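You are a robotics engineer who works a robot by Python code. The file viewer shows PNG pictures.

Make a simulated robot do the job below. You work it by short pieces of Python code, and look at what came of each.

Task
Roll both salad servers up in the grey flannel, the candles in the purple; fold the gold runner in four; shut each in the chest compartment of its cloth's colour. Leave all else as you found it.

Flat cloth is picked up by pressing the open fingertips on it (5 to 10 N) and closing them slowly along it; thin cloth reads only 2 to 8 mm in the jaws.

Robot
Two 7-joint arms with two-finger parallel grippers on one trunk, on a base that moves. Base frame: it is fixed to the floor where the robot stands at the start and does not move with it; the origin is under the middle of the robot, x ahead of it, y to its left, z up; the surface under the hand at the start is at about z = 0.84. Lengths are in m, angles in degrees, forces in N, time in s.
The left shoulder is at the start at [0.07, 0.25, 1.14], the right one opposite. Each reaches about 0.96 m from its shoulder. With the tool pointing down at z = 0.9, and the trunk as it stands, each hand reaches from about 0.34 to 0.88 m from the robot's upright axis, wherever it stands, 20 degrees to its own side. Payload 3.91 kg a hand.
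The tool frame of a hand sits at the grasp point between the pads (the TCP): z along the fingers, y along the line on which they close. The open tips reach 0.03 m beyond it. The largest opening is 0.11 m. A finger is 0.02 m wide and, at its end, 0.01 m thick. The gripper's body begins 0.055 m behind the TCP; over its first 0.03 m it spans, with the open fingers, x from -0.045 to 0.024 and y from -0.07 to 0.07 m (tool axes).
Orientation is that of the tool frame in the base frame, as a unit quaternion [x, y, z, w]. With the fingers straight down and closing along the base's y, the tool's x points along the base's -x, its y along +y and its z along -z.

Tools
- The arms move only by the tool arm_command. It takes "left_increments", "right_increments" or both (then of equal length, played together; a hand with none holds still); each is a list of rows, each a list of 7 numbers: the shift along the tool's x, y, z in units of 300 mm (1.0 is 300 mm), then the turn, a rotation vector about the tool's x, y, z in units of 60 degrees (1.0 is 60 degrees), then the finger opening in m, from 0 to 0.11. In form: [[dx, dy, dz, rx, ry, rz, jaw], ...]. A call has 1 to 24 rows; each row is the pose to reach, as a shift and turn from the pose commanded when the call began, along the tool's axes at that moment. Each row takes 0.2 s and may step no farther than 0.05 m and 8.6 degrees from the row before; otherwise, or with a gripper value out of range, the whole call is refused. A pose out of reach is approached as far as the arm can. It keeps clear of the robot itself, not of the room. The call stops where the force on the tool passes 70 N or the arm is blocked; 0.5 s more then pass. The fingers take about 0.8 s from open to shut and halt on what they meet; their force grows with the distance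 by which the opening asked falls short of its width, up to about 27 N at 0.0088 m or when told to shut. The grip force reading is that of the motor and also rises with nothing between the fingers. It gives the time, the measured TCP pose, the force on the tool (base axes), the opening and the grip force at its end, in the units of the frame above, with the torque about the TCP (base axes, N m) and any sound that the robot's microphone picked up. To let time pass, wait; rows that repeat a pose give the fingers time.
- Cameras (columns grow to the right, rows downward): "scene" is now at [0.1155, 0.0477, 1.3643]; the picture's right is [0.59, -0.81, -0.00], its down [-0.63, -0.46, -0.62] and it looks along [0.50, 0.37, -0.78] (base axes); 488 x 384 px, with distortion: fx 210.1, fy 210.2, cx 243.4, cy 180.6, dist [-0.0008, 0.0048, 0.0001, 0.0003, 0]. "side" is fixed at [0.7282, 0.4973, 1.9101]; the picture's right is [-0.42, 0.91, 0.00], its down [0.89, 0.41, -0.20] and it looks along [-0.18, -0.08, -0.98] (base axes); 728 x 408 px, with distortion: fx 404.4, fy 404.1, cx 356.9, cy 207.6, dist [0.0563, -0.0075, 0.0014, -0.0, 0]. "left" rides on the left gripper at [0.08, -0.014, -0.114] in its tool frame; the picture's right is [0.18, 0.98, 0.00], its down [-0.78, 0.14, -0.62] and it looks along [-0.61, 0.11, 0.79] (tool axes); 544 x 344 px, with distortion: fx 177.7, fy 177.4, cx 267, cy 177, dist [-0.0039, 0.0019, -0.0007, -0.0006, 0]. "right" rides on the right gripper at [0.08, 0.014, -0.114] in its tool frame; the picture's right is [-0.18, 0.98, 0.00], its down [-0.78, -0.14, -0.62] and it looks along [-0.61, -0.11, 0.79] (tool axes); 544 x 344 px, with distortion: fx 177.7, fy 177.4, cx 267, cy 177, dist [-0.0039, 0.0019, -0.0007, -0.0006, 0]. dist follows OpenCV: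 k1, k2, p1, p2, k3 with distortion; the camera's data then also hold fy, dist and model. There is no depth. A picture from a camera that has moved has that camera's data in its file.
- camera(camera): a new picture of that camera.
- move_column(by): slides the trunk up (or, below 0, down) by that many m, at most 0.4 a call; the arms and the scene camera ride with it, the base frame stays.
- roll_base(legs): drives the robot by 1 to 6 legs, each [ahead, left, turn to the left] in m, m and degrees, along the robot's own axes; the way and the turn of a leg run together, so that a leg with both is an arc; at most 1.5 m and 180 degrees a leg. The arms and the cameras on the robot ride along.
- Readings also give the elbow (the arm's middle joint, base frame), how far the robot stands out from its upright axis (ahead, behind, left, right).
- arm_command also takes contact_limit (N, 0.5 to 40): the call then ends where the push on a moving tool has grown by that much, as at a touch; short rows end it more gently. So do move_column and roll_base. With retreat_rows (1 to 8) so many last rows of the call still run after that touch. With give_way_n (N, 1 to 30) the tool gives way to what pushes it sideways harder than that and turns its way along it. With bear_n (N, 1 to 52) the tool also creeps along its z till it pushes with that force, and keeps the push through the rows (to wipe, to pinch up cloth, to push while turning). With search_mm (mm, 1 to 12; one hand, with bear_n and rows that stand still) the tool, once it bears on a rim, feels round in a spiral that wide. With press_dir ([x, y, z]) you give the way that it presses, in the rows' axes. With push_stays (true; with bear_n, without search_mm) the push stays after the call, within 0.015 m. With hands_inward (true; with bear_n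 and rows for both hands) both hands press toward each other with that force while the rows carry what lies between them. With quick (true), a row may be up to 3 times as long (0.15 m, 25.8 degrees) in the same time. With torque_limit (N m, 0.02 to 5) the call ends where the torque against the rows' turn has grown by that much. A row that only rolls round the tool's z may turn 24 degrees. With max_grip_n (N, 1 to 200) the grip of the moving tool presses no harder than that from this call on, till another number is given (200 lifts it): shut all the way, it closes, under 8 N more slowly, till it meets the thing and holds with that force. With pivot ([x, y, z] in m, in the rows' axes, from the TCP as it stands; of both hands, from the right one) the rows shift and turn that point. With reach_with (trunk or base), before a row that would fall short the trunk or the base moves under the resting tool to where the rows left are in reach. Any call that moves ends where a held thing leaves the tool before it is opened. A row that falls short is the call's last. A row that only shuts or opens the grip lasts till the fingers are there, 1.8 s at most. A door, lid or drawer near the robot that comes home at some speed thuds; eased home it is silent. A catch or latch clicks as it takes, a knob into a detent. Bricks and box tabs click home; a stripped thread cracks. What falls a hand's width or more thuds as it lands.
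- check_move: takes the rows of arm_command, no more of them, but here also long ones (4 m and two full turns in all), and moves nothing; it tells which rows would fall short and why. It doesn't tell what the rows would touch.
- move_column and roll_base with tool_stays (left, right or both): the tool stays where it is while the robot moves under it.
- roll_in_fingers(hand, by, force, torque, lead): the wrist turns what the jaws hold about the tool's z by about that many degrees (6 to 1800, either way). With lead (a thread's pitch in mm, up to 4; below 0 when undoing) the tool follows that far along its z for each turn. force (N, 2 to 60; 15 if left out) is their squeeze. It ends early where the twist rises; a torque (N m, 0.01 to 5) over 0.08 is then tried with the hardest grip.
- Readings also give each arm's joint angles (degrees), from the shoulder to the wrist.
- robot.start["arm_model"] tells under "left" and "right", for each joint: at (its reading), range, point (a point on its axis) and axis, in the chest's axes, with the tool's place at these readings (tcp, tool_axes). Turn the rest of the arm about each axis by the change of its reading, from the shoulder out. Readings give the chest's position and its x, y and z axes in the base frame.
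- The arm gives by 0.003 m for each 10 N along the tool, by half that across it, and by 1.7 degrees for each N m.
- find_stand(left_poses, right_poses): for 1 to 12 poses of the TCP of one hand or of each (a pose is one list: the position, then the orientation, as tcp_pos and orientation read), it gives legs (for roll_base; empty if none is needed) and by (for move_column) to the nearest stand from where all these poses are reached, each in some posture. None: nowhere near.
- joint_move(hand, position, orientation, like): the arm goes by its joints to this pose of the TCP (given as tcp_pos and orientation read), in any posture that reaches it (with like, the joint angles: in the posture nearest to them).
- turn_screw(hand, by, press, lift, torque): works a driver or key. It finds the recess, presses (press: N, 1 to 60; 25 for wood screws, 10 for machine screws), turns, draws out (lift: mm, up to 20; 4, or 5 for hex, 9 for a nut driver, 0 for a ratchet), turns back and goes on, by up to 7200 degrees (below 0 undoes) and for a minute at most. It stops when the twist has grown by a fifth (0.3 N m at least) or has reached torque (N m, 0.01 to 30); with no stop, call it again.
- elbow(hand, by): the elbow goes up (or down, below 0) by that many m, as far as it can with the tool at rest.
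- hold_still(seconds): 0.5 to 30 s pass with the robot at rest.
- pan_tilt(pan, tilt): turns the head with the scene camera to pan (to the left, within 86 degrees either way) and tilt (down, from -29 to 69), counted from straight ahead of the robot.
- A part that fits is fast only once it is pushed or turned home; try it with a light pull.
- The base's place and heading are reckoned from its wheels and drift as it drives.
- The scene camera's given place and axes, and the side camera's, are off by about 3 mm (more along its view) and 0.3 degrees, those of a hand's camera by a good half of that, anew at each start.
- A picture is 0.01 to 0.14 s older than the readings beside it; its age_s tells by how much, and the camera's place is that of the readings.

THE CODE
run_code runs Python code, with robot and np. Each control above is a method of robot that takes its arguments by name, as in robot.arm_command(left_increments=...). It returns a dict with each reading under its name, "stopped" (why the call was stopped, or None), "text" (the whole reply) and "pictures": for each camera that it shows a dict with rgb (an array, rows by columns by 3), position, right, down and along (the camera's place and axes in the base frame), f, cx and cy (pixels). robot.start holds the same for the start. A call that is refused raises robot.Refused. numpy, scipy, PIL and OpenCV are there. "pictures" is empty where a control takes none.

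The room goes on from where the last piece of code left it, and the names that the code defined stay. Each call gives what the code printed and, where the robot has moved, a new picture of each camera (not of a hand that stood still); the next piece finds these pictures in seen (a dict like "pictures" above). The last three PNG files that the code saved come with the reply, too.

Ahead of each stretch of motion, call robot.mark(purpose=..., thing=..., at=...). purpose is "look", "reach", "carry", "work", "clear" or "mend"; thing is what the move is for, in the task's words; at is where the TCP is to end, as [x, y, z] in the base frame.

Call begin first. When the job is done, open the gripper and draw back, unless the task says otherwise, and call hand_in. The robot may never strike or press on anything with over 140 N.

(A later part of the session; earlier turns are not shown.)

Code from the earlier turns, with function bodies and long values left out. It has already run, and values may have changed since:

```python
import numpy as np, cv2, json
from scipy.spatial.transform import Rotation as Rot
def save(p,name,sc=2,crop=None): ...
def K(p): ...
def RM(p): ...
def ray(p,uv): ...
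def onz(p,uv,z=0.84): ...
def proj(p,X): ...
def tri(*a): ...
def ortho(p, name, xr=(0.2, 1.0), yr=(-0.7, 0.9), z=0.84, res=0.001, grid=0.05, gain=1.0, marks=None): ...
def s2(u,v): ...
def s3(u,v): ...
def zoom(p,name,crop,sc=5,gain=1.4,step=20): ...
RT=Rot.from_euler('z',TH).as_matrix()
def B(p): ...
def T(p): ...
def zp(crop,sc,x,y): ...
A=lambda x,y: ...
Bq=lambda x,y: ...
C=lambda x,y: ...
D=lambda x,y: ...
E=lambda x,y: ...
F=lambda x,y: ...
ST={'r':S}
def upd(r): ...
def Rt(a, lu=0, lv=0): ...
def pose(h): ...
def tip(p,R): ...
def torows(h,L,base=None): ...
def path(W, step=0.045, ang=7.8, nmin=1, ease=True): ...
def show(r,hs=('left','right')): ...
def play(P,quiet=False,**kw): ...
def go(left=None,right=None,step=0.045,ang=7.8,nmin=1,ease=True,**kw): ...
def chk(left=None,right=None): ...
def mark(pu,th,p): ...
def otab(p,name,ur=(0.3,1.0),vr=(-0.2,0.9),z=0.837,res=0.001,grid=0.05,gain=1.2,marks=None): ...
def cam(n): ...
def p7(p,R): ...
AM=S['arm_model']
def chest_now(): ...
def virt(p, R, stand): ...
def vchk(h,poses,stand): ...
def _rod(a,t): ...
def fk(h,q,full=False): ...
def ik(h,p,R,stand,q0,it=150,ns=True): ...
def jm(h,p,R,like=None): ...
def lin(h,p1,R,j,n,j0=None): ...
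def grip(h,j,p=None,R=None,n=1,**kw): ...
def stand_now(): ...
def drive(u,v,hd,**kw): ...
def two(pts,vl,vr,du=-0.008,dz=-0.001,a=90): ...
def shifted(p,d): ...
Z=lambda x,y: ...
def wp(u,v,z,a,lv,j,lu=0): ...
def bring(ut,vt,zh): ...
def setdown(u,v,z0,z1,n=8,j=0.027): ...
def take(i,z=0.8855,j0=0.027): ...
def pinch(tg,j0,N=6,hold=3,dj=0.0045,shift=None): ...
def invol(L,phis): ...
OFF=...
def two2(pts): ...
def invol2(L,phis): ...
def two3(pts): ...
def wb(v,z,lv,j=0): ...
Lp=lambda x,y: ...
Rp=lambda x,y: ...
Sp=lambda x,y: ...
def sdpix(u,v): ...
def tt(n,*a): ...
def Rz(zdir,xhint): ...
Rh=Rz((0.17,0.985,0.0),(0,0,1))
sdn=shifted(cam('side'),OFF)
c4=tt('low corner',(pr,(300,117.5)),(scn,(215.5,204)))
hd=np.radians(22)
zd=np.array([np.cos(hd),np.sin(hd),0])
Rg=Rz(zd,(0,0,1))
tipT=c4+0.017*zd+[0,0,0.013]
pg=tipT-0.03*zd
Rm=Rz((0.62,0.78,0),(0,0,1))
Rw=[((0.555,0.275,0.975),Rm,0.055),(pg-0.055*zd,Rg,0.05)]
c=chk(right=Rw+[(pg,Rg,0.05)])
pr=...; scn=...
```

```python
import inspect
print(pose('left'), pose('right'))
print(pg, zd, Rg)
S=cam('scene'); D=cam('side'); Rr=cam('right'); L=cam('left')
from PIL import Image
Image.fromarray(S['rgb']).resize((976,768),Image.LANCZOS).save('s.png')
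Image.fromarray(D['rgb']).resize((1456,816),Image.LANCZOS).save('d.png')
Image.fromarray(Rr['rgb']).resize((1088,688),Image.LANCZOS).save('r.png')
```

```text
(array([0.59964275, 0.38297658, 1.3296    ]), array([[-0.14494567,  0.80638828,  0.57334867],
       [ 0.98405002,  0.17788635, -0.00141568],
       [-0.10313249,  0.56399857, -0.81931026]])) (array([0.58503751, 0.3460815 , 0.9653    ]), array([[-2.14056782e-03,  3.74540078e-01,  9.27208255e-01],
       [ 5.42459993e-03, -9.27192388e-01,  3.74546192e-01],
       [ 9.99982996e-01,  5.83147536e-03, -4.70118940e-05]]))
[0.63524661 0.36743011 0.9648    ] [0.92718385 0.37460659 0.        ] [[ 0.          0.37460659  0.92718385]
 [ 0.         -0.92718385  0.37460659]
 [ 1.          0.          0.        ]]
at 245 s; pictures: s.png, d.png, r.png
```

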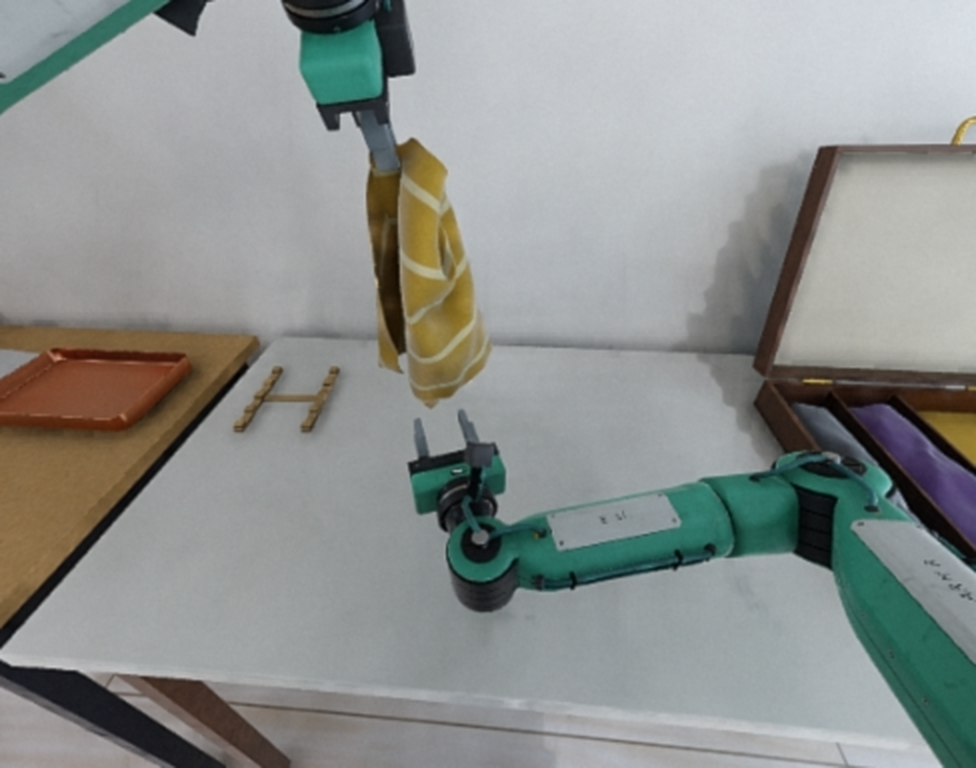

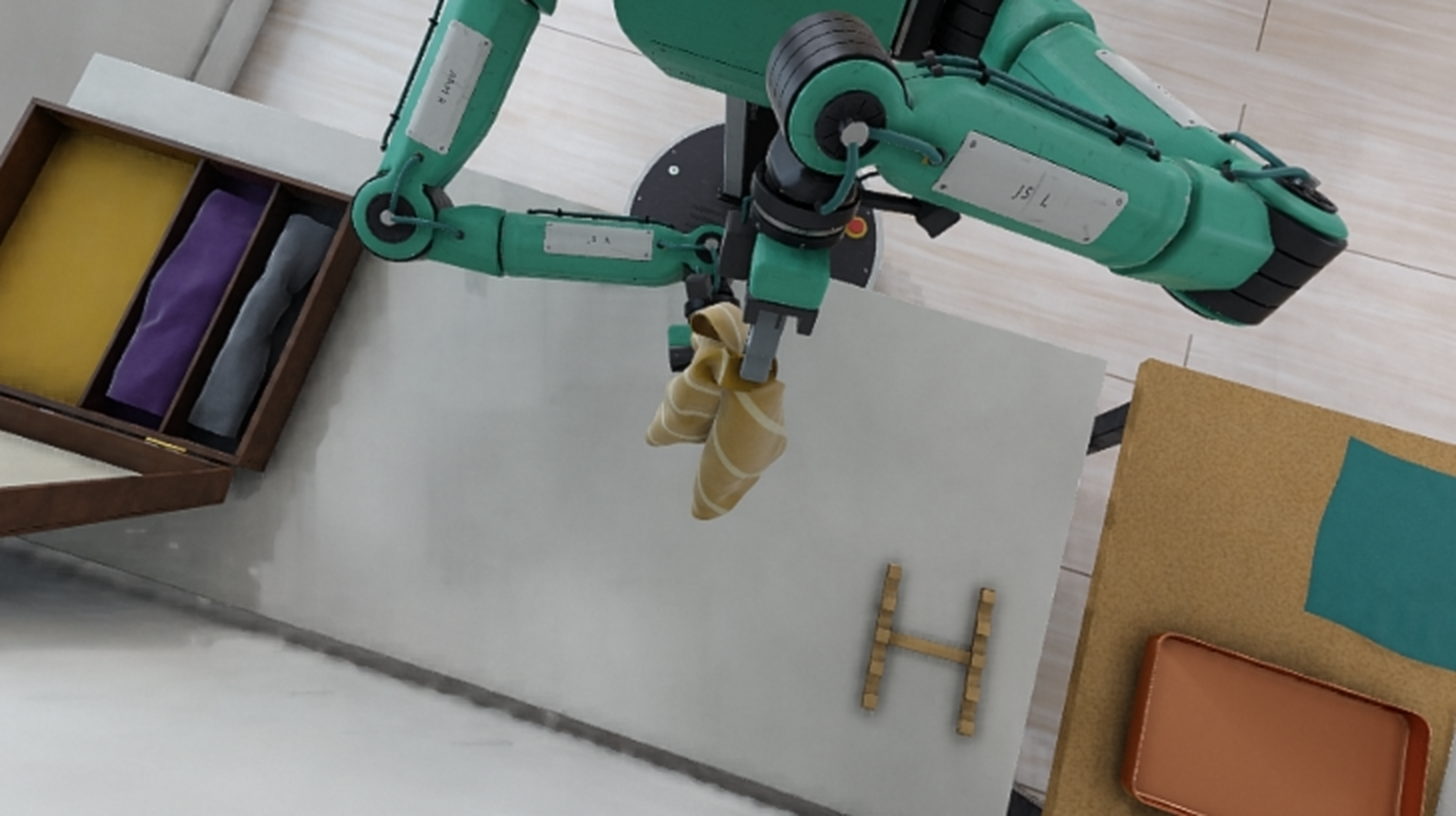

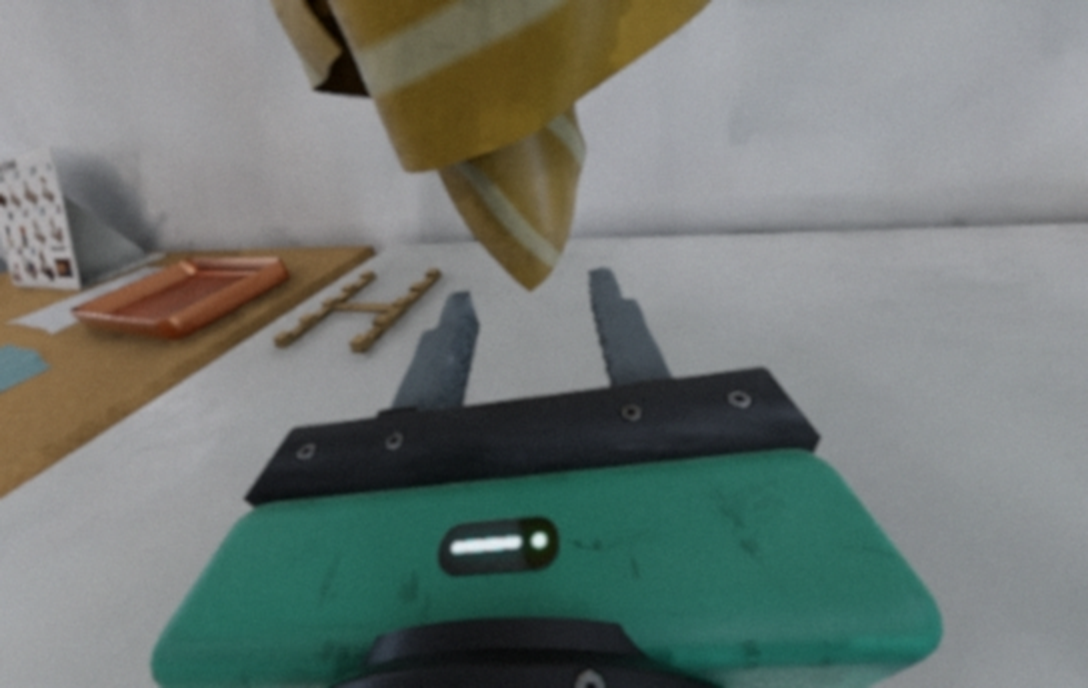

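```python
mark('reach','gold runner corner',pg)
pg2=pg+np.array([-0.0007,0.002,0.0])
go(right=[(pg2,Rg,0.045)],nmin=4)
r=grip('right',0.0,max_grip_n=200)
print(ST['r']['text'][:900])
Rr=cam('right'); S=cam('scene')
Image.fromarray(Rr['rgb']).resize((1088,688),Image.LANCZOS).save('r.png')
zoom(S,'s.png',(150,40,290,290),sc=4)
```

```text
right p [0.6341 0.3704 0.9654] z [0.93 0.37 0.  ] az -68.5 w 0.046 g 0.0 F [-0.8  1.2 -0.5] J [70.7, 11.6, -97.1, 108.2, -22.7, -76.3, -85.4]
t 246.6 stopped None
  | right joints allow a turn about the tool's z of: [180.0, -150.0]
right p [0.6344 0.3705 0.9652] z [ 0.93  0.37 -0.  ] az -26.2 w 0.0027 g 27.0 F [-0.8  1.1 -0.8] J [70.7, 11.6, -97.1, 108.2, -22.5, -76.3, -85.5]
t 247.5 stopped None
  | right joints allow a turn about the tool's z of: [180.0, -150.0]
clock: 247.5
left_tcp_pos: [0.5485, 0.4534, 1.3296]
left_orientation: [0.566, 0.768, 0.206, 0.218]
left_force: [0.2, -0.4, -0.3]
left_mean force: [0.25, -0.39, -0.18]
left_moment: [0.04, 0.08, 0.04]
left_gripper_width: 0.0053
left_grasp_force: 16.9
left_joint angles: [122.7, 34.7, -75.2, 101.2, 90.6, -103.7, -13.2]
left_elbow: [0.315, 0.748, 1.323]
right_tcp_pos: [0.5845, 0.4451, 0.9652]
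right_orientation: [0.686, 0.176, 0.683, -0.178]
right_force: [-0.9, 1.0, -0.8]
right_mean force: [-0.81, 1.1, -0.57]
right_moment: [0.07, -0.12, -0.16]
right_gripper_width: 0.0027
right_grasp_force: 27.0
right_joint angles: [70.7, 11.6, -97.1, 108.2, -22.5, -76.3, -85.5]
right_elbow: [0.4941, -0.009, 1.002]
right joints allow a turn about the tool's z of: [180.0, -150.0]
trunk travel left (down, up): [-0.57, 0.37]
robot x, y, heading: [0.0171, 0.2536, 6.6]
stands out: [0.62, 0.29, 0.54, 0.37]
chest posi
at 248 s; pictures: scene, right, side, r.png, s.png
```

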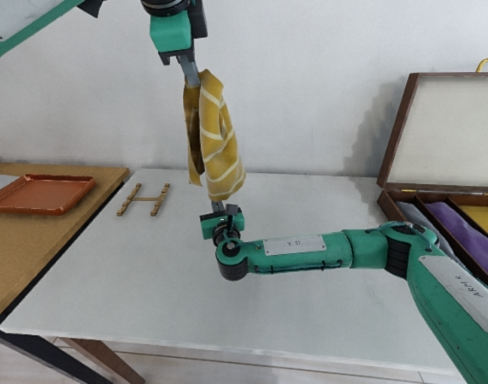

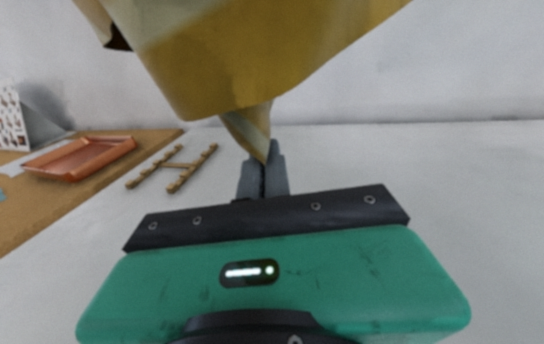

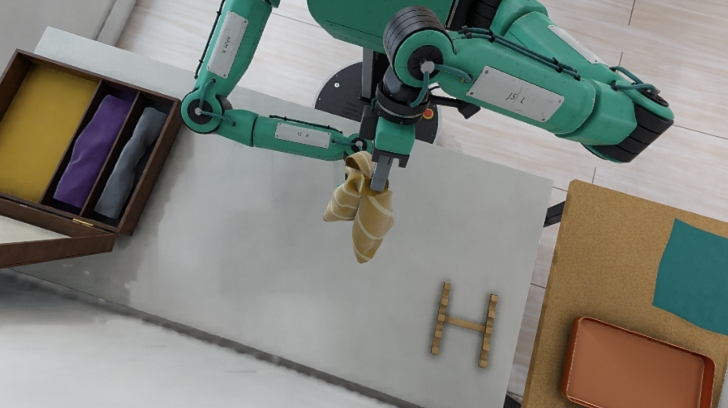

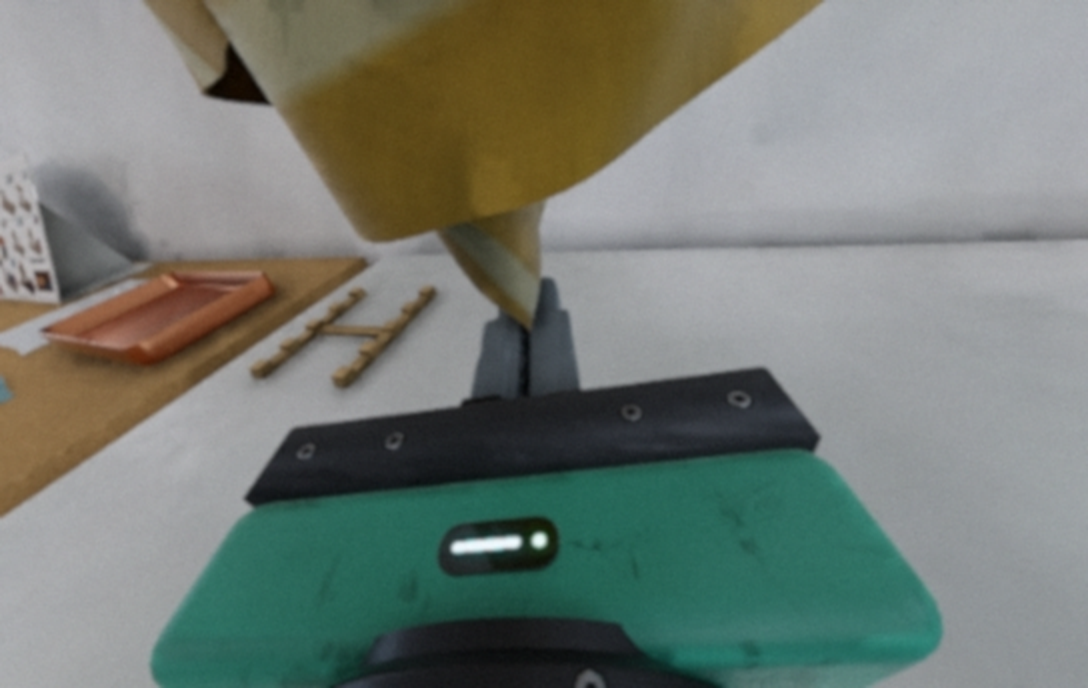

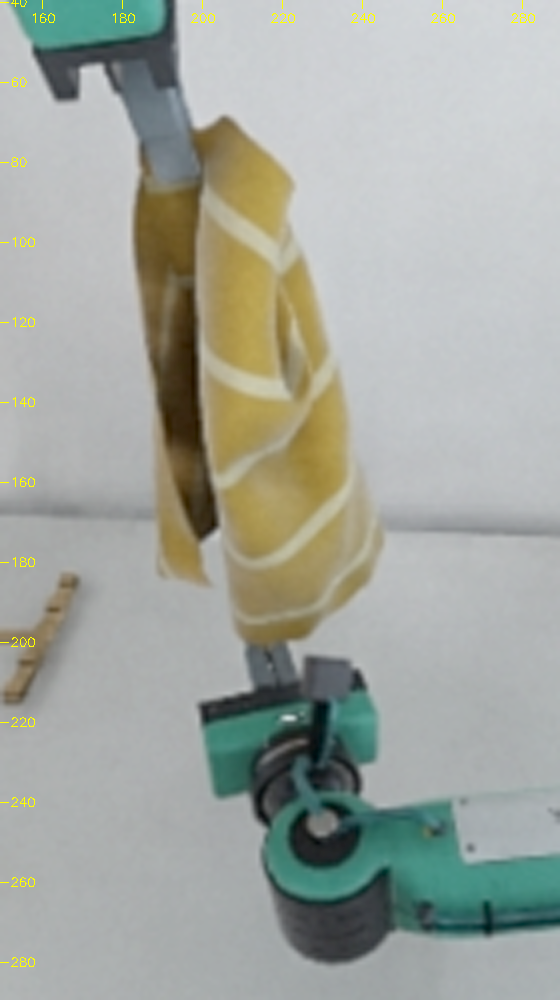

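```python
print(AM['right']['range'],AM['left']['range'])
qR=ST['r']['right_joint angles'];qL=ST['r']['left_joint angles']
def follow(h,W,stand,q0,n=4):
    q=np.array(q0,float)
    for (p0,R0),(p1,R1) in zip(W[:-1],W[1:]):
        rv=Rot.from_matrix(R1@R0.T).as_rotvec()
        for i in range(1,n+1):
            p=np.array(p0)+(np.array(p1)-np.array(p0))*i/n;R=Rot.from_rotvec(rv*i/n).as_matrix()@R0
            q,e,m,el=ik(h,p,R,stand,q,it=60)
        print('  ',np.round(p1,2),q,e,m,el)
    return q
p0,R0=pose('right')
for a,lu,lv in [(90,-40,0),(90,-60,0),(70,-45,-15),(90,-20,0)]:
    print(a,lu,lv)
    R1=Rt(a,lu,lv)
    follow('right',[(p0+[0,0,0.2],R0),((0.6,0.1,1.5),R1),((0.5,0.1,1.45),Rt(90,-30)),((0.85,0.1,1.05),Rt(90,-30))],(0.048,0.25,0,0.2),qR)
```

```text
[[-66.0, 170.0], [-23.0, 147.0], [-147.0, 147.0], [2.0, 144.0], [-164.0, 164.0], [-115.0, 115.0], [-172.0, 172.0]] [[-66.0, 170.0], [-23.0, 147.0], [-147.0, 147.0], [2.0, 144.0], [-164.0, 164.0], [-115.0, 115.0], [-172.0, 172.0]]
90 -40 0
   [0.6 0.1 1.5] [ 131.   39.  -92.  108.   91.  -89. -172.] 0.0 0 [ 0.36 -0.24  1.55]
   [0.5  0.1  1.45] [ 112.   39.  -66.  121.   95. -110. -172.] 0.0 0 [ 0.41 -0.24  1.47]
   [0.85 0.1  1.05] [ 102.   15. -135.   68.   89.  -38. -172.] 0.0 0 [ 0.5  -0.09  1.4 ]
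90 -60 0
   [0.6 0.1 1.5] [ 164.   31. -133.  120.   83.  -54. -172.] 0.0 0 [ 0.22 -0.19  1.67]
   [0.5  0.1  1.45] [ 112.   39.  -66.  121.   95. -110. -172.] 0.0 0 [ 0.41 -0.24  1.47]
   [0.85 0.1  1.05] [ 102.   15. -135.   68.   89.  -38. -172.] 0.0 0 [ 0.5  -0.09  1.4 ]
70 -45 -15
   [0.6 0.1 1.5] [ 127.   46.  -87.  112.   90.  -76. -172.] 0.0 0 [ 0.35 -0.28  1.51]
   [0.5  0.1  1.45] [ 112.   39.  -66.  121.   95. -110. -172.] 0.0 0 [ 0.41 -0.24  1.47]
   [0.85 0.1  1.05] [ 102.   15. -135.   68.   89.  -38. -172.] 0.0 0 [ 0.5  -0.09  1.4 ]
90 -20 0
   [0.6 0.1 1.5] [ 112.   31.  -66.   95.   94. -115. -172.] 0.0 0 [ 0.44 -0.2   1.48]
   [0.5  0.1  1.45] [ 112.   39.  -65.  121.   95. -110. -172.] 0.0 0 [ 0.41 -0.24  1.47]
   [0.85 0.1  1.05] [ 102.   15. -135.   68.   89.  -38. -172.] 0.0 0 [ 0.5  -0.09  1.4 ]
at 248 s; pictures: none, as the robot has not moved
```

```python
def fkT(h,q,stand):
    P,Rk,pts,axs=fk(h,np.array(q,float),True);Rr_=Rot.from_euler('z',stand[2],degrees=True).as_matrix();o=np.array([stand[0],stand[1],1.1394+stand[3]])
    return Rr_@P+o,Rr_@Rk,(Rr_@np.array(pts).T).T+o
st=(0.048,0.25,0,0.2)
for tgt,R1 in [((0.58,0.08,1.50),Rt(90,-35,-15)),((0.58,0.08,1.50),Rt(90,-45,0)),((0.58,0.08,1.50),Rt(90,-40,-30))]:
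    q1,e,m,el=ik('right',tgt,R1,st,[110,35,-70,110,-90,90,0])
    print(q1,e,m,el)
    for t in np.linspace(0,1,9):
        q=np.array(qR)*(1-t)+q1*t;P,Rk,pts=fkT('right',q,st)
        print('  ',round(t,2),P.round(2),'z',Rk[:,2].round(2),'x',Rk[:,0].round(2),'wr',pts[5].round(2),'d',np.linalg.norm(P-[0.6,0.38,1.53]).round(2))
```

```text
[127.  48. -85. 110. -80.  82. -28.] 0.0 33 [ 0.34 -0.29  1.51]
   0.0 [0.63 0.38 1.17] z [0.93 0.38 0.  ] x [-0.   -0.01  1.  ] wr [0.45 0.3  1.17] d 0.36
   0.12 [0.64 0.39 1.26] z [0.77 0.61 0.18] x [-0.15 -0.1   0.98] wr [0.49 0.27 1.22] d 0.28
   0.25 [0.63 0.4  1.32] z [0.54 0.81 0.25] x [-0.26 -0.12  0.96] wr [0.52 0.24 1.28] d 0.21
   0.38 [0.61 0.39 1.37] z [0.31 0.93 0.17] x [-0.35 -0.06  0.94] wr [0.55 0.21 1.34] d 0.16
   0.5 [0.59 0.36 1.4 ] z [ 0.16  0.99 -0.03] x [-0.44  0.1   0.89] wr [0.56 0.18 1.4 ] d 0.13
   0.62 [0.58 0.32 1.41] z [ 0.13  0.95 -0.29] x [-0.5   0.32  0.8 ] wr [0.55 0.14 1.47] d 0.13
   0.75 [0.58 0.26 1.43] z [ 0.23  0.81 -0.55] x [-0.51  0.58  0.64] wr [0.54 0.1  1.53] d 0.16
   0.88 [0.59 0.18 1.46] z [ 0.4   0.57 -0.72] x [-0.4   0.81  0.42] wr [0.51 0.07 1.6 ] d 0.22
   1.0 [0.58 0.08 1.5 ] z [ 0.56  0.26 -0.78] x [-0.15  0.97  0.21] wr [0.47 0.03 1.65] d 0.3
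[133.  43. -92. 114. -92.  87. -19.] 0.0 28 [ 0.34 -0.26  1.55]
   0.0 [0.63 0.38 1.17] z [0.93 0.38 0.  ] x [-0.   -0.01  1.  ] wr [0.45 0.3  1.17] d 0.36
   0.12 [0.63 0.4  1.26] z [0.74 0.64 0.2 ] x [-0.17 -0.11  0.98] wr [0.49 0.28 1.22] d 0.27
   0.25 [0.6  0.41 1.32] z [0.47 0.85 0.25] x [-0.28 -0.12  0.95] wr [0.51 0.25 1.28] d 0.21
   0.38 [0.57 0.41 1.36] z [0.22 0.97 0.13] x [-0.38 -0.03  0.92] wr [0.53 0.22 1.34] d 0.17
   0.5 [0.55 0.38 1.37] z [ 0.08  0.99 -0.13] x [-0.48  0.16  0.86] wr [0.54 0.2  1.4 ] d 0.16
   0.62 [0.55 0.34 1.38] z [ 0.11  0.89 -0.43] x [-0.56  0.42  0.72] wr [0.53 0.17 1.46] d 0.16
   0.75 [0.57 0.27 1.4 ] z [ 0.28  0.69 -0.67] x [-0.54  0.69  0.48] wr [0.51 0.14 1.52] d 0.18
   0.88 [0.58 0.18 1.44] z [ 0.52  0.38 -0.77] x [-0.35  0.91  0.21] wr [0.49 0.11 1.58] d 0.22
   1.0 [0.58 0.08 1.5 ] z [ 0.7   0.01 -0.71] x [-0.01  1.    0.01] wr [0.45 0.08 1.64] d 0.3
[114.  53. -72. 113. -80.  73. -34.] 0.0 31 [ 0.34 -0.31  1.45]
   0.0 [0.63 0.38 1.17] z [0.93 0.38 0.  ] x [-0.   -0.01  1.  ] wr [0.45 0.3  1.17] d 0.36
   0.12 [0.64 0.38 1.26] z [0.79 0.59 0.19] x [-0.15 -0.12  0.98] wr [0.49 0.27 1.22] d 0.28
   0.25 [0.64 0.38 1.33] z [0.59 0.76 0.28] x [-0.26 -0.16  0.95] wr [0.52 0.24 1.27] d 0.2
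   0.38 [0.62 0.37 1.38] z [0.37 0.89 0.26] x [-0.35 -0.13  0.93] wr [0.55 0.2  1.33] d 0.15
   0.5 [0.6  0.34 1.42] z [0.21 0.97 0.12] x [-0.44 -0.02  0.9 ] wr [0.55 0.16 1.39] d 0.12
   0.62 [0.58 0.3  1.44] z [ 0.15  0.98 -0.1 ] x [-0.52  0.17  0.84] wr [0.55 0.12 1.46] d 0.12
   0.75 [0.58 0.25 1.45] z [ 0.21  0.91 -0.34] x [-0.56  0.4   0.72] wr [0.54 0.07 1.52] d 0.15
   0.88 [0.58 0.17 1.47] z [ 0.37  0.75 -0.55] x [-0.51  0.65  0.56] wr [0.51 0.03 1.57] d 0.21
   1.0 [0.58 0.09 1.5 ] z [ 0.55  0.51 -0.67] x [-0.33  0.86  0.38] wr [ 0.47 -0.01  1.63] d 0.3
at 248 s; pictures: none, as the robot has not moved
```

```python
st=(0.048,0.25,0,0.2)
p0,R0=pose('right')
hd=np.radians(55);Rm=Rz([np.cos(hd),np.sin(hd),0],[0,0,1])
qm=follow('right',[(p0+[0,0,0.2],R0),((0.60,0.15,1.32),Rm)],st,qR)
tgt=(0.58,0.10,1.51);R1=Rt(90,-40,-15)
q1,e,m,el=ik('right',tgt,R1,st,[110,35,-70,110,-90,90,0]);print(q1,e,m,el)
for t in np.linspace(0,1,9):
    q=np.array(qm)*(1-t)+q1*t;P,Rk,pts=fkT('right',q,st)
    print('  ',round(t,2),P.round(2),'z',Rk[:,2].round(2),'x',Rk[:,0].round(2),'wr',pts[5].round(2),'d',np.linalg.norm(P-[0.6,0.42,1.40]).round(2))
pl_,Rl_=pose('left')
qlm=follow('left',[(pl_+[0,0,0.2],Rl_),((0.60,0.42,1.40),Rt(90,-40,20)),((0.58,0.33,1.25),Rt(80,-40,35))],st,qL)
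```

```text
[0.6  0.15 1.32] [ 84.  60. -87. 128.  -2. -12. -91.] 0.0 16 [ 0.33 -0.34  1.32]
[127.  46. -84. 111. -84.  81. -25.] 0.0 33 [ 0.35 -0.28  1.52]
   0.0 [0.59 0.15 1.32] z [ 0.56  0.83 -0.  ] x [ 0.01 -0.01  1.  ] wr [ 0.49 -0.    1.32] d 0.28
   0.12 [0.57 0.18 1.37] z [0.39 0.92 0.05] x [-0.12 -0.    0.99] wr [0.5  0.   1.36] d 0.25
   0.25 [0.55 0.19 1.39] z [ 0.22  0.98 -0.01] x [-0.24  0.06  0.97] wr [0.51 0.01 1.4 ] d 0.23
   0.38 [0.53 0.2  1.41] z [ 0.1   0.98 -0.15] x [-0.34  0.17  0.93] wr [0.51 0.01 1.44] d 0.23
   0.5 [0.53 0.2  1.42] z [ 0.07  0.94 -0.34] x [-0.42  0.33  0.84] wr [0.51 0.02 1.48] d 0.23
   0.62 [0.53 0.19 1.42] z [ 0.12  0.84 -0.53] x [-0.47  0.52  0.71] wr [0.51 0.03 1.52] d 0.24
   0.75 [0.55 0.16 1.44] z [ 0.26  0.69 -0.68] x [-0.45  0.71  0.54] wr [0.5  0.03 1.57] d 0.26
   0.88 [0.57 0.13 1.47] z [ 0.44  0.49 -0.75] x [-0.35  0.87  0.36] wr [0.48 0.04 1.61] d 0.3
   1.0 [0.58 0.1  1.51] z [ 0.62  0.26 -0.74] x [-0.16  0.97  0.2 ] wr [0.46 0.05 1.65] d 0.34
   [0.6  0.42 1.4 ] [112.  55. -83. 120.  86. -70. -27.] 0.0 24 [0.34 0.81 1.44]
   [0.58 0.33 1.25] [ 86.  51. -81. 129.  63. -53. -27.] 0.0 15 [0.38 0.79 1.33]
at 248 s; pictures: none, as the robot has not moved
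```

```python
mark('work','gold runner: lift by one corner to hang it out',tgt)
r=upd(robot.move_column(by=0.2));print(r['stopped'],np.round(stand_now(),3))
r=go(left=[((0.60,0.42,1.40),Rt(90,-40,20),0.0)],right=[((0.60,0.15,1.32),Rm,0.0)])
S=cam('scene');Image.fromarray(S['rgb']).resize((976,768),Image.LANCZOS).save('s.png')
```

```text
None [ 0.048  0.25  -0.4    0.195]
left p [0.5999 0.4182 1.4013] z [ 0.61 -0.34 -0.72] az 76.8 w 0.0053 g 16.9 F [ 0.1 -0.2  0. ] J [105.5, 54.3, -73.0, 121.0, 84.6, -76.8, -26.6]
right p [0.5988 0.1488 1.3202] z [0.57 0.82 0.  ] az -129.4 w 0.0027 g 26.5 F [ 0.2  0.9 -0.1] J [90.8, 60.0, -93.2, 128.8, -11.7, -13.6, -79.5]
t 253.9 stopped None
  | left joints allow a turn about the tool's z of: [140.0, -200.0]
  | right joints allow a turn about the tool's z of: [360.0, -160.0]
at 254 s; pictures: scene, right, left, side, s.png
```

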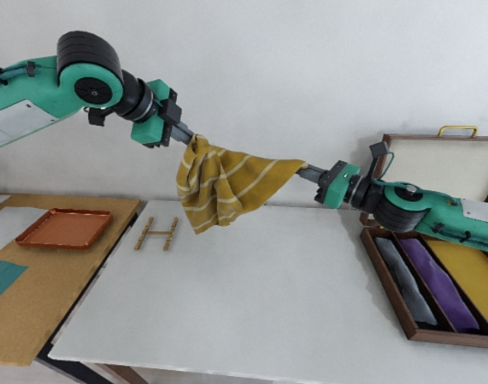

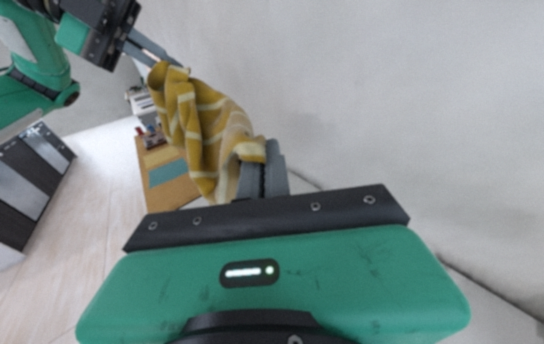

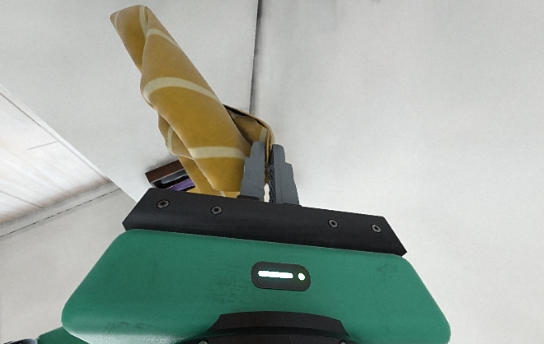

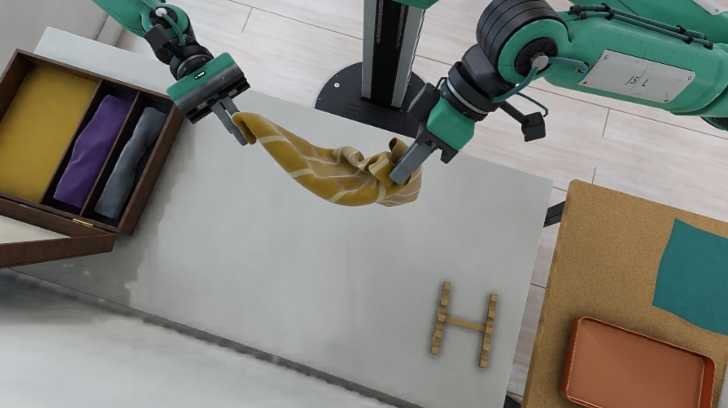

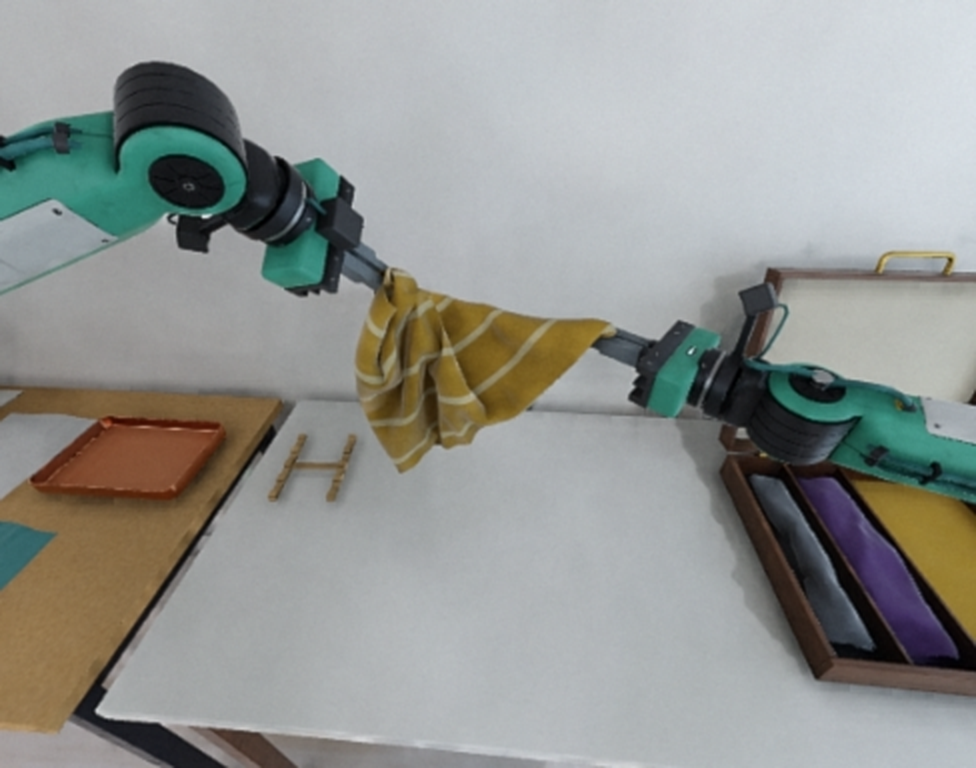

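```python
r=jm('right',tgt,R1,like=q1)
mark('clear','gold runner: let the bunched side hang',(0.54,0.36,1.24))
r=go(left=[((0.585,0.24,1.23),Rt(80,-35,45),0.0)])
S=cam('scene');Image.fromarray(S['rgb']).resize((976,768),Image.LANCZOS).save('s.png')
```

```text
right p [0.5806 0.1    1.5106] z [ 0.62  0.26 -0.74] az 99.8 w 0.0027 g 26.8 F [-0.5  2.4 -1.1] J [138.7, 45.1, -97.1, 110.9, -77.7, 73.0, -26.3]
t 259.5 stopped None
left p [0.5838 0.2391 1.2307] z [ 0.4  -0.71 -0.58] az 51.9 w 0.0053 g 16.9 F [0.  0.1 0.3] J [82.2, 40.2, -79.7, 123.3, 63.1, -47.8, -24.2]
t 261.5 stopped None
  | left joints allow a turn about the tool's z of: [280.0, -240.0]
at 262 s; pictures: scene, right, left, side, s.png
```

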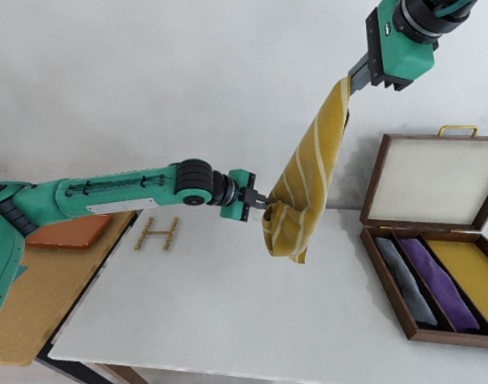

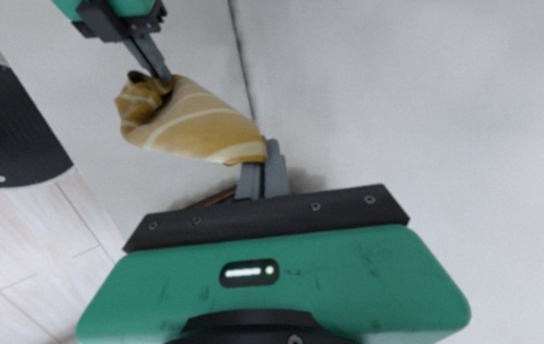

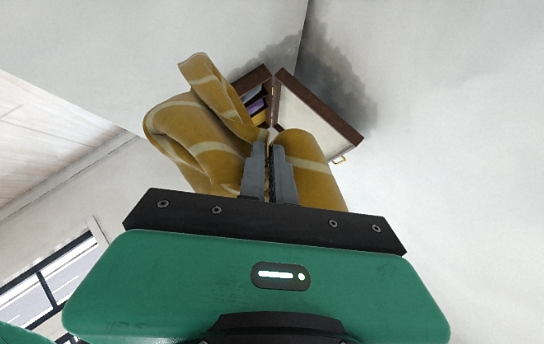

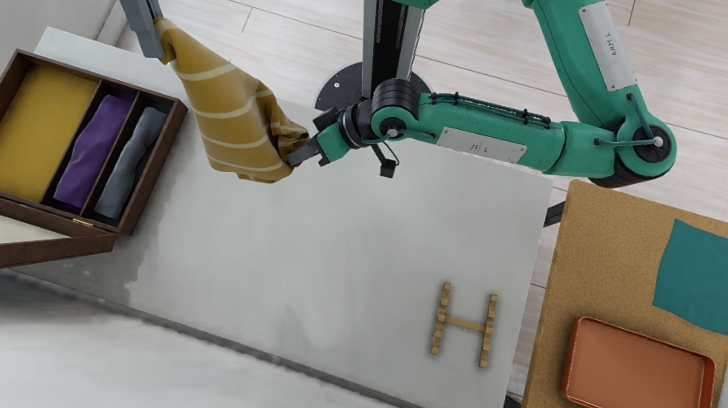

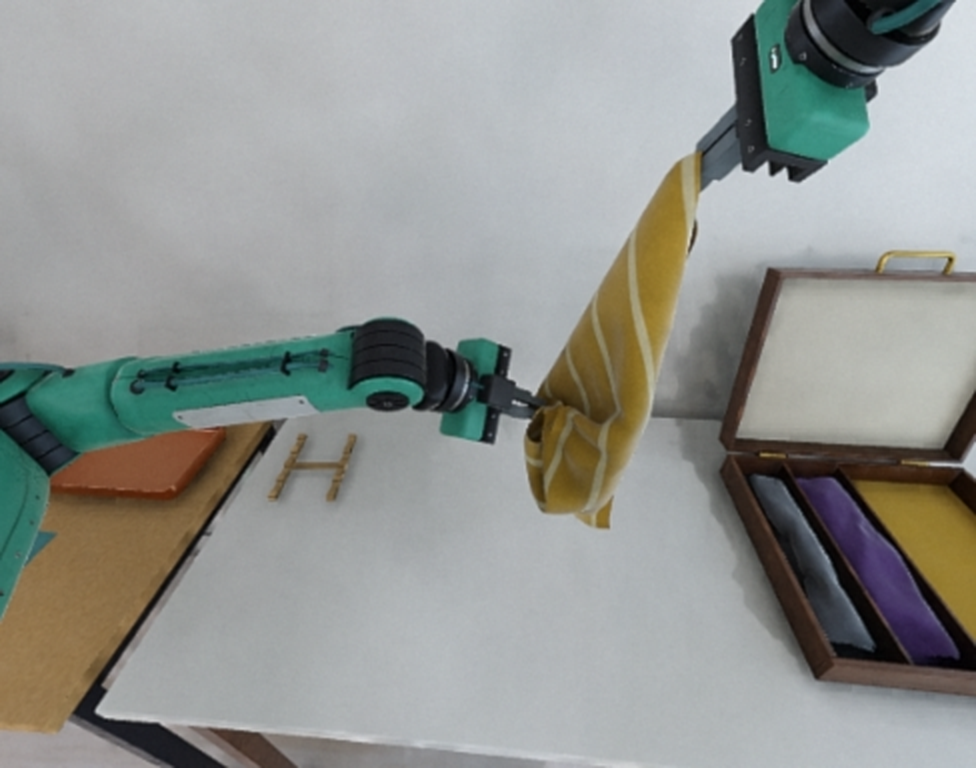

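```python
pl_,Rl_=pose('left')
P={'left':[(pl_,Rl_,0.03),(pl_,Rl_,0.05)]}
play(P,quiet=True)
r=go(left=[((0.545,0.32,1.27),Rt(75,-35,50),0.05)])
r=upd(robot.hold_still(seconds=1.0))
S=cam('scene');Image.fromarray(S['rgb']).resize((976,768),Image.LANCZOS).save('s.png')
L=cam('left');Image.fromarray(L['rgb']).resize((1088,688),Image.LANCZOS).save('l.png')
```

```text
left p [0.5459 0.3207 1.2692] z [ 0.37 -0.77 -0.53] az 44.3 w 0.0505 g 0.0 F [ 0.2 -0.1  0.1] J [84.6, 56.4, -77.2, 131.3, 79.2, -41.1, -40.9]
t 265.2 stopped None
  | left joints allow a turn about the tool's z of: [130.0, -220.0]
at 267 s; pictures: scene, left, side, s.png, l.png
```

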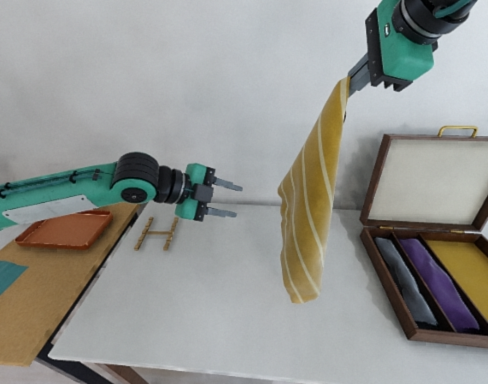

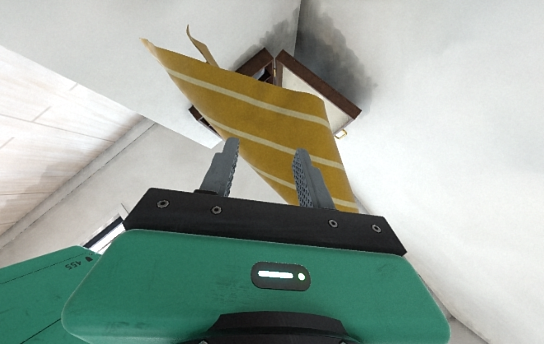

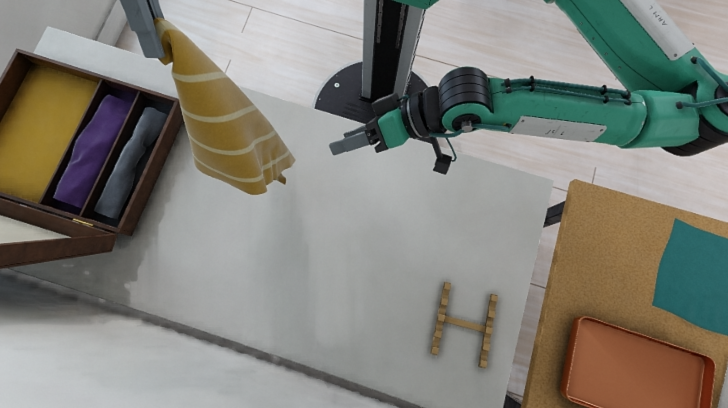

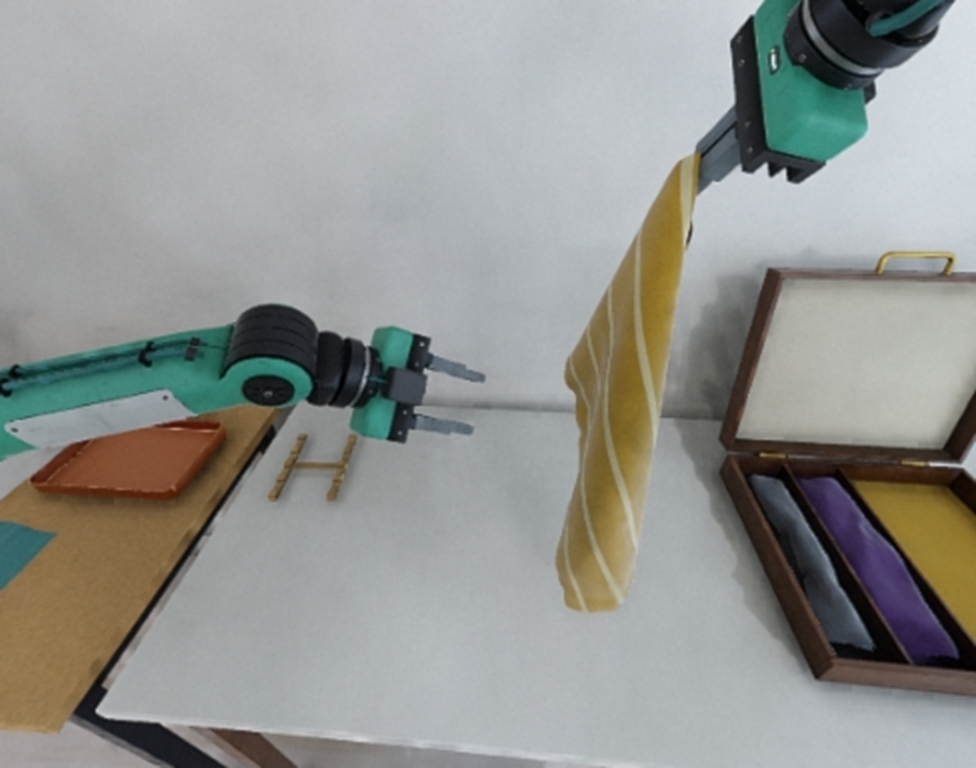

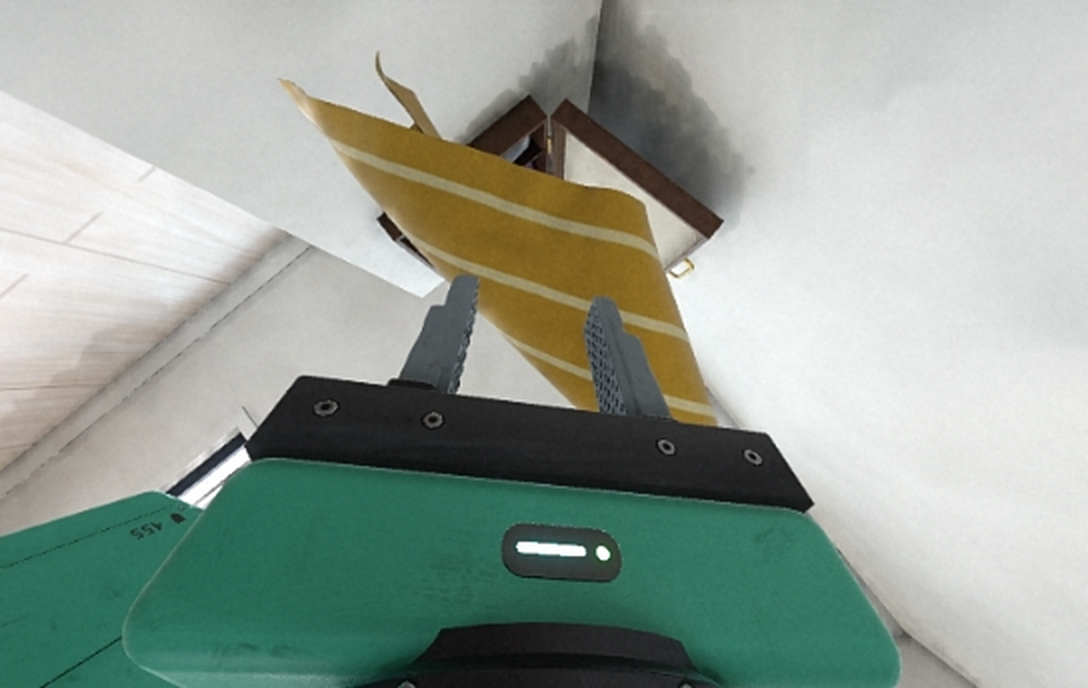

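```python
Rr=cam('right');D=shifted(cam('side'),OFF);S=cam('scene');L=cam('left')
zoom(Rr,'r.png',(140,40,340,220),sc=5)
zoom(D,'d.png',(130,0,320,210),sc=5)
zoom(S,'s.png',(260,60,380,320),sc=4)
```

```text
at 271 s; pictures: r.png, d.png, s.png
```

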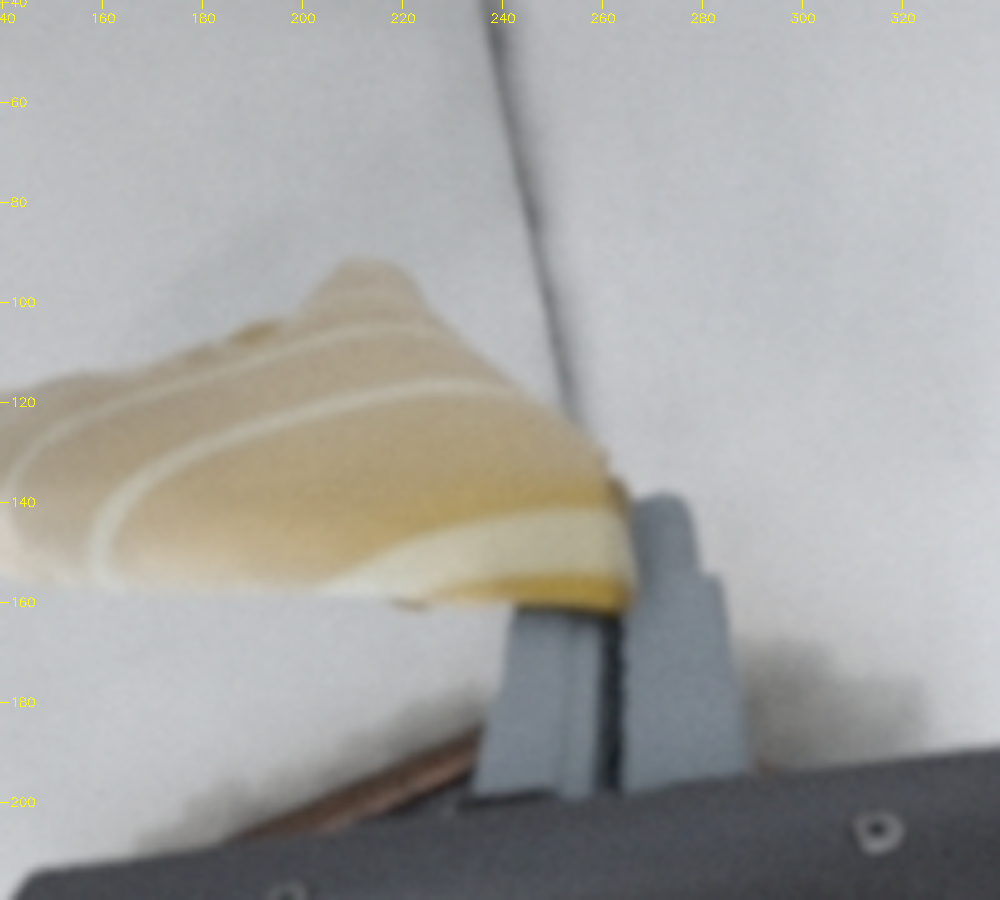

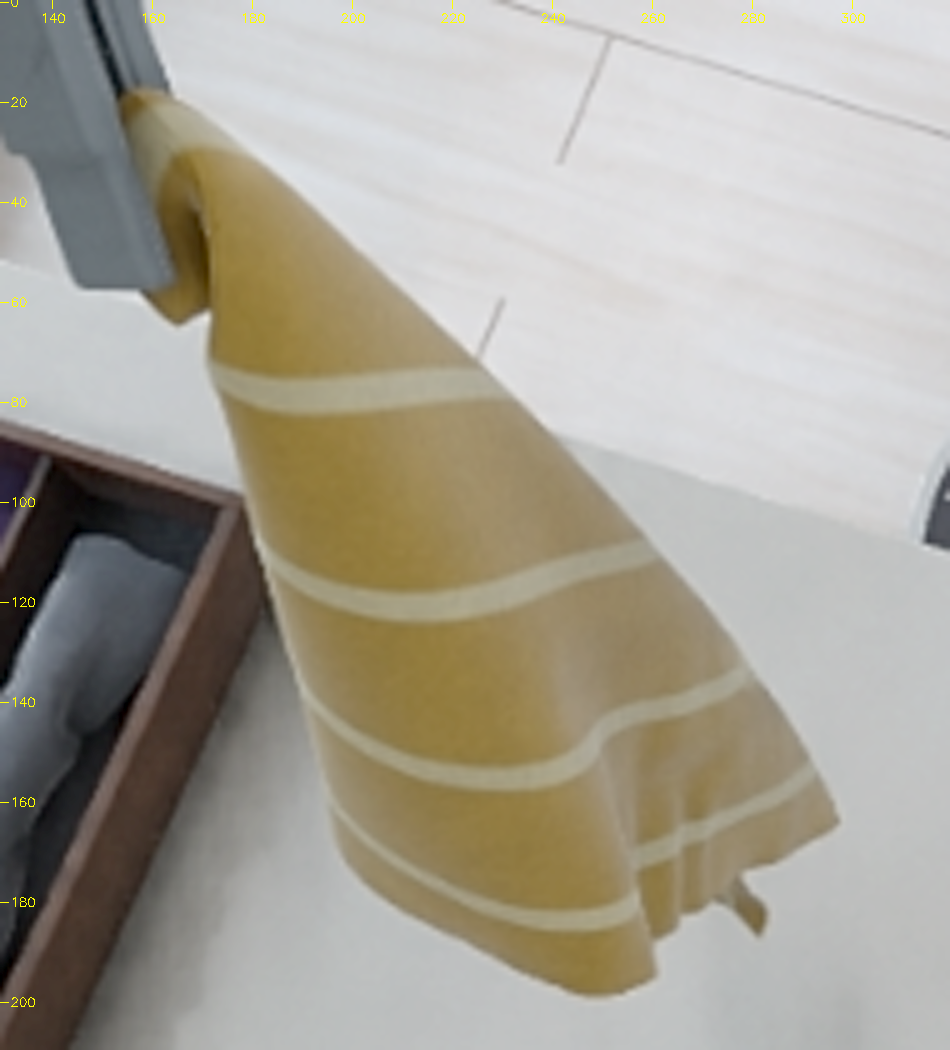

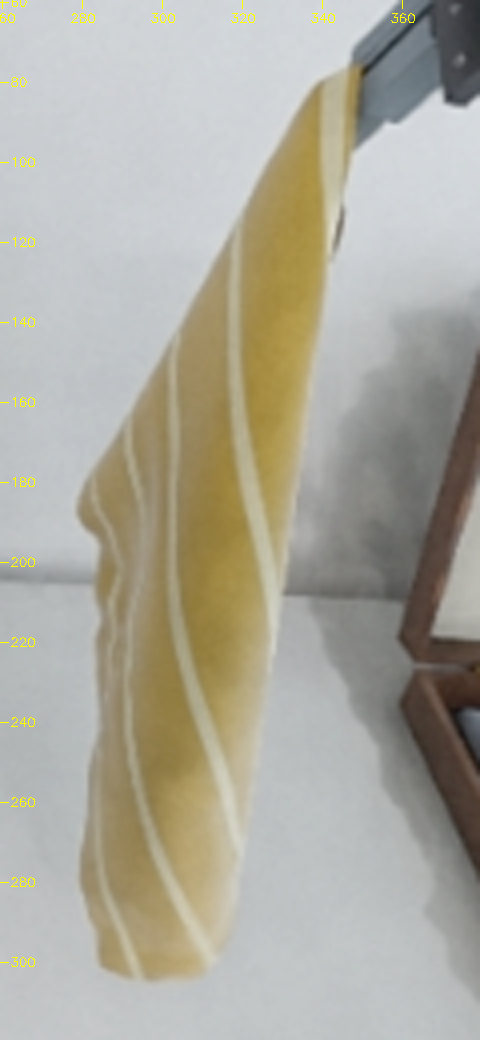

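```python
zoom(L,'l.png',(120,10,380,220),sc=4)
tt('A',(L,(140,39.5)),(D,(297,164)))
tt('B',(L,(189.5,26)),(D,(282,186.5)))
tt('bump',(L,(321,100)),(D,(254,198)),(S,(279,187)))
print(pose('right'))
```

```text
A [0.5198 0.15   0.9122] [0.0088, 0.0088] side px [[297. 161.]] left px [[120. 136.]] scene px [[294. 255.]]
B [0.6019 0.1459 0.9524] [0.0026, 0.0026] side px [[282. 185.]] left px [[161. 146.]] scene px [[294. 220.]]
bump [0.6819 0.1812 1.2154] [0.0085, 0.0081, 0.0124] side px [[258. 195.]] left px [[234. 204.]] scene px [[291. 115.]]
(array([0.58064963, 0.10028411, 1.5103    ]), array([[-0.16993723,  0.76945873,  0.6156741 ],
       [ 0.96495731,  0.00316692,  0.26238779],
       [ 0.19994679,  0.63868868, -0.74303301]]))
at 271 s; pictures: l.png
```

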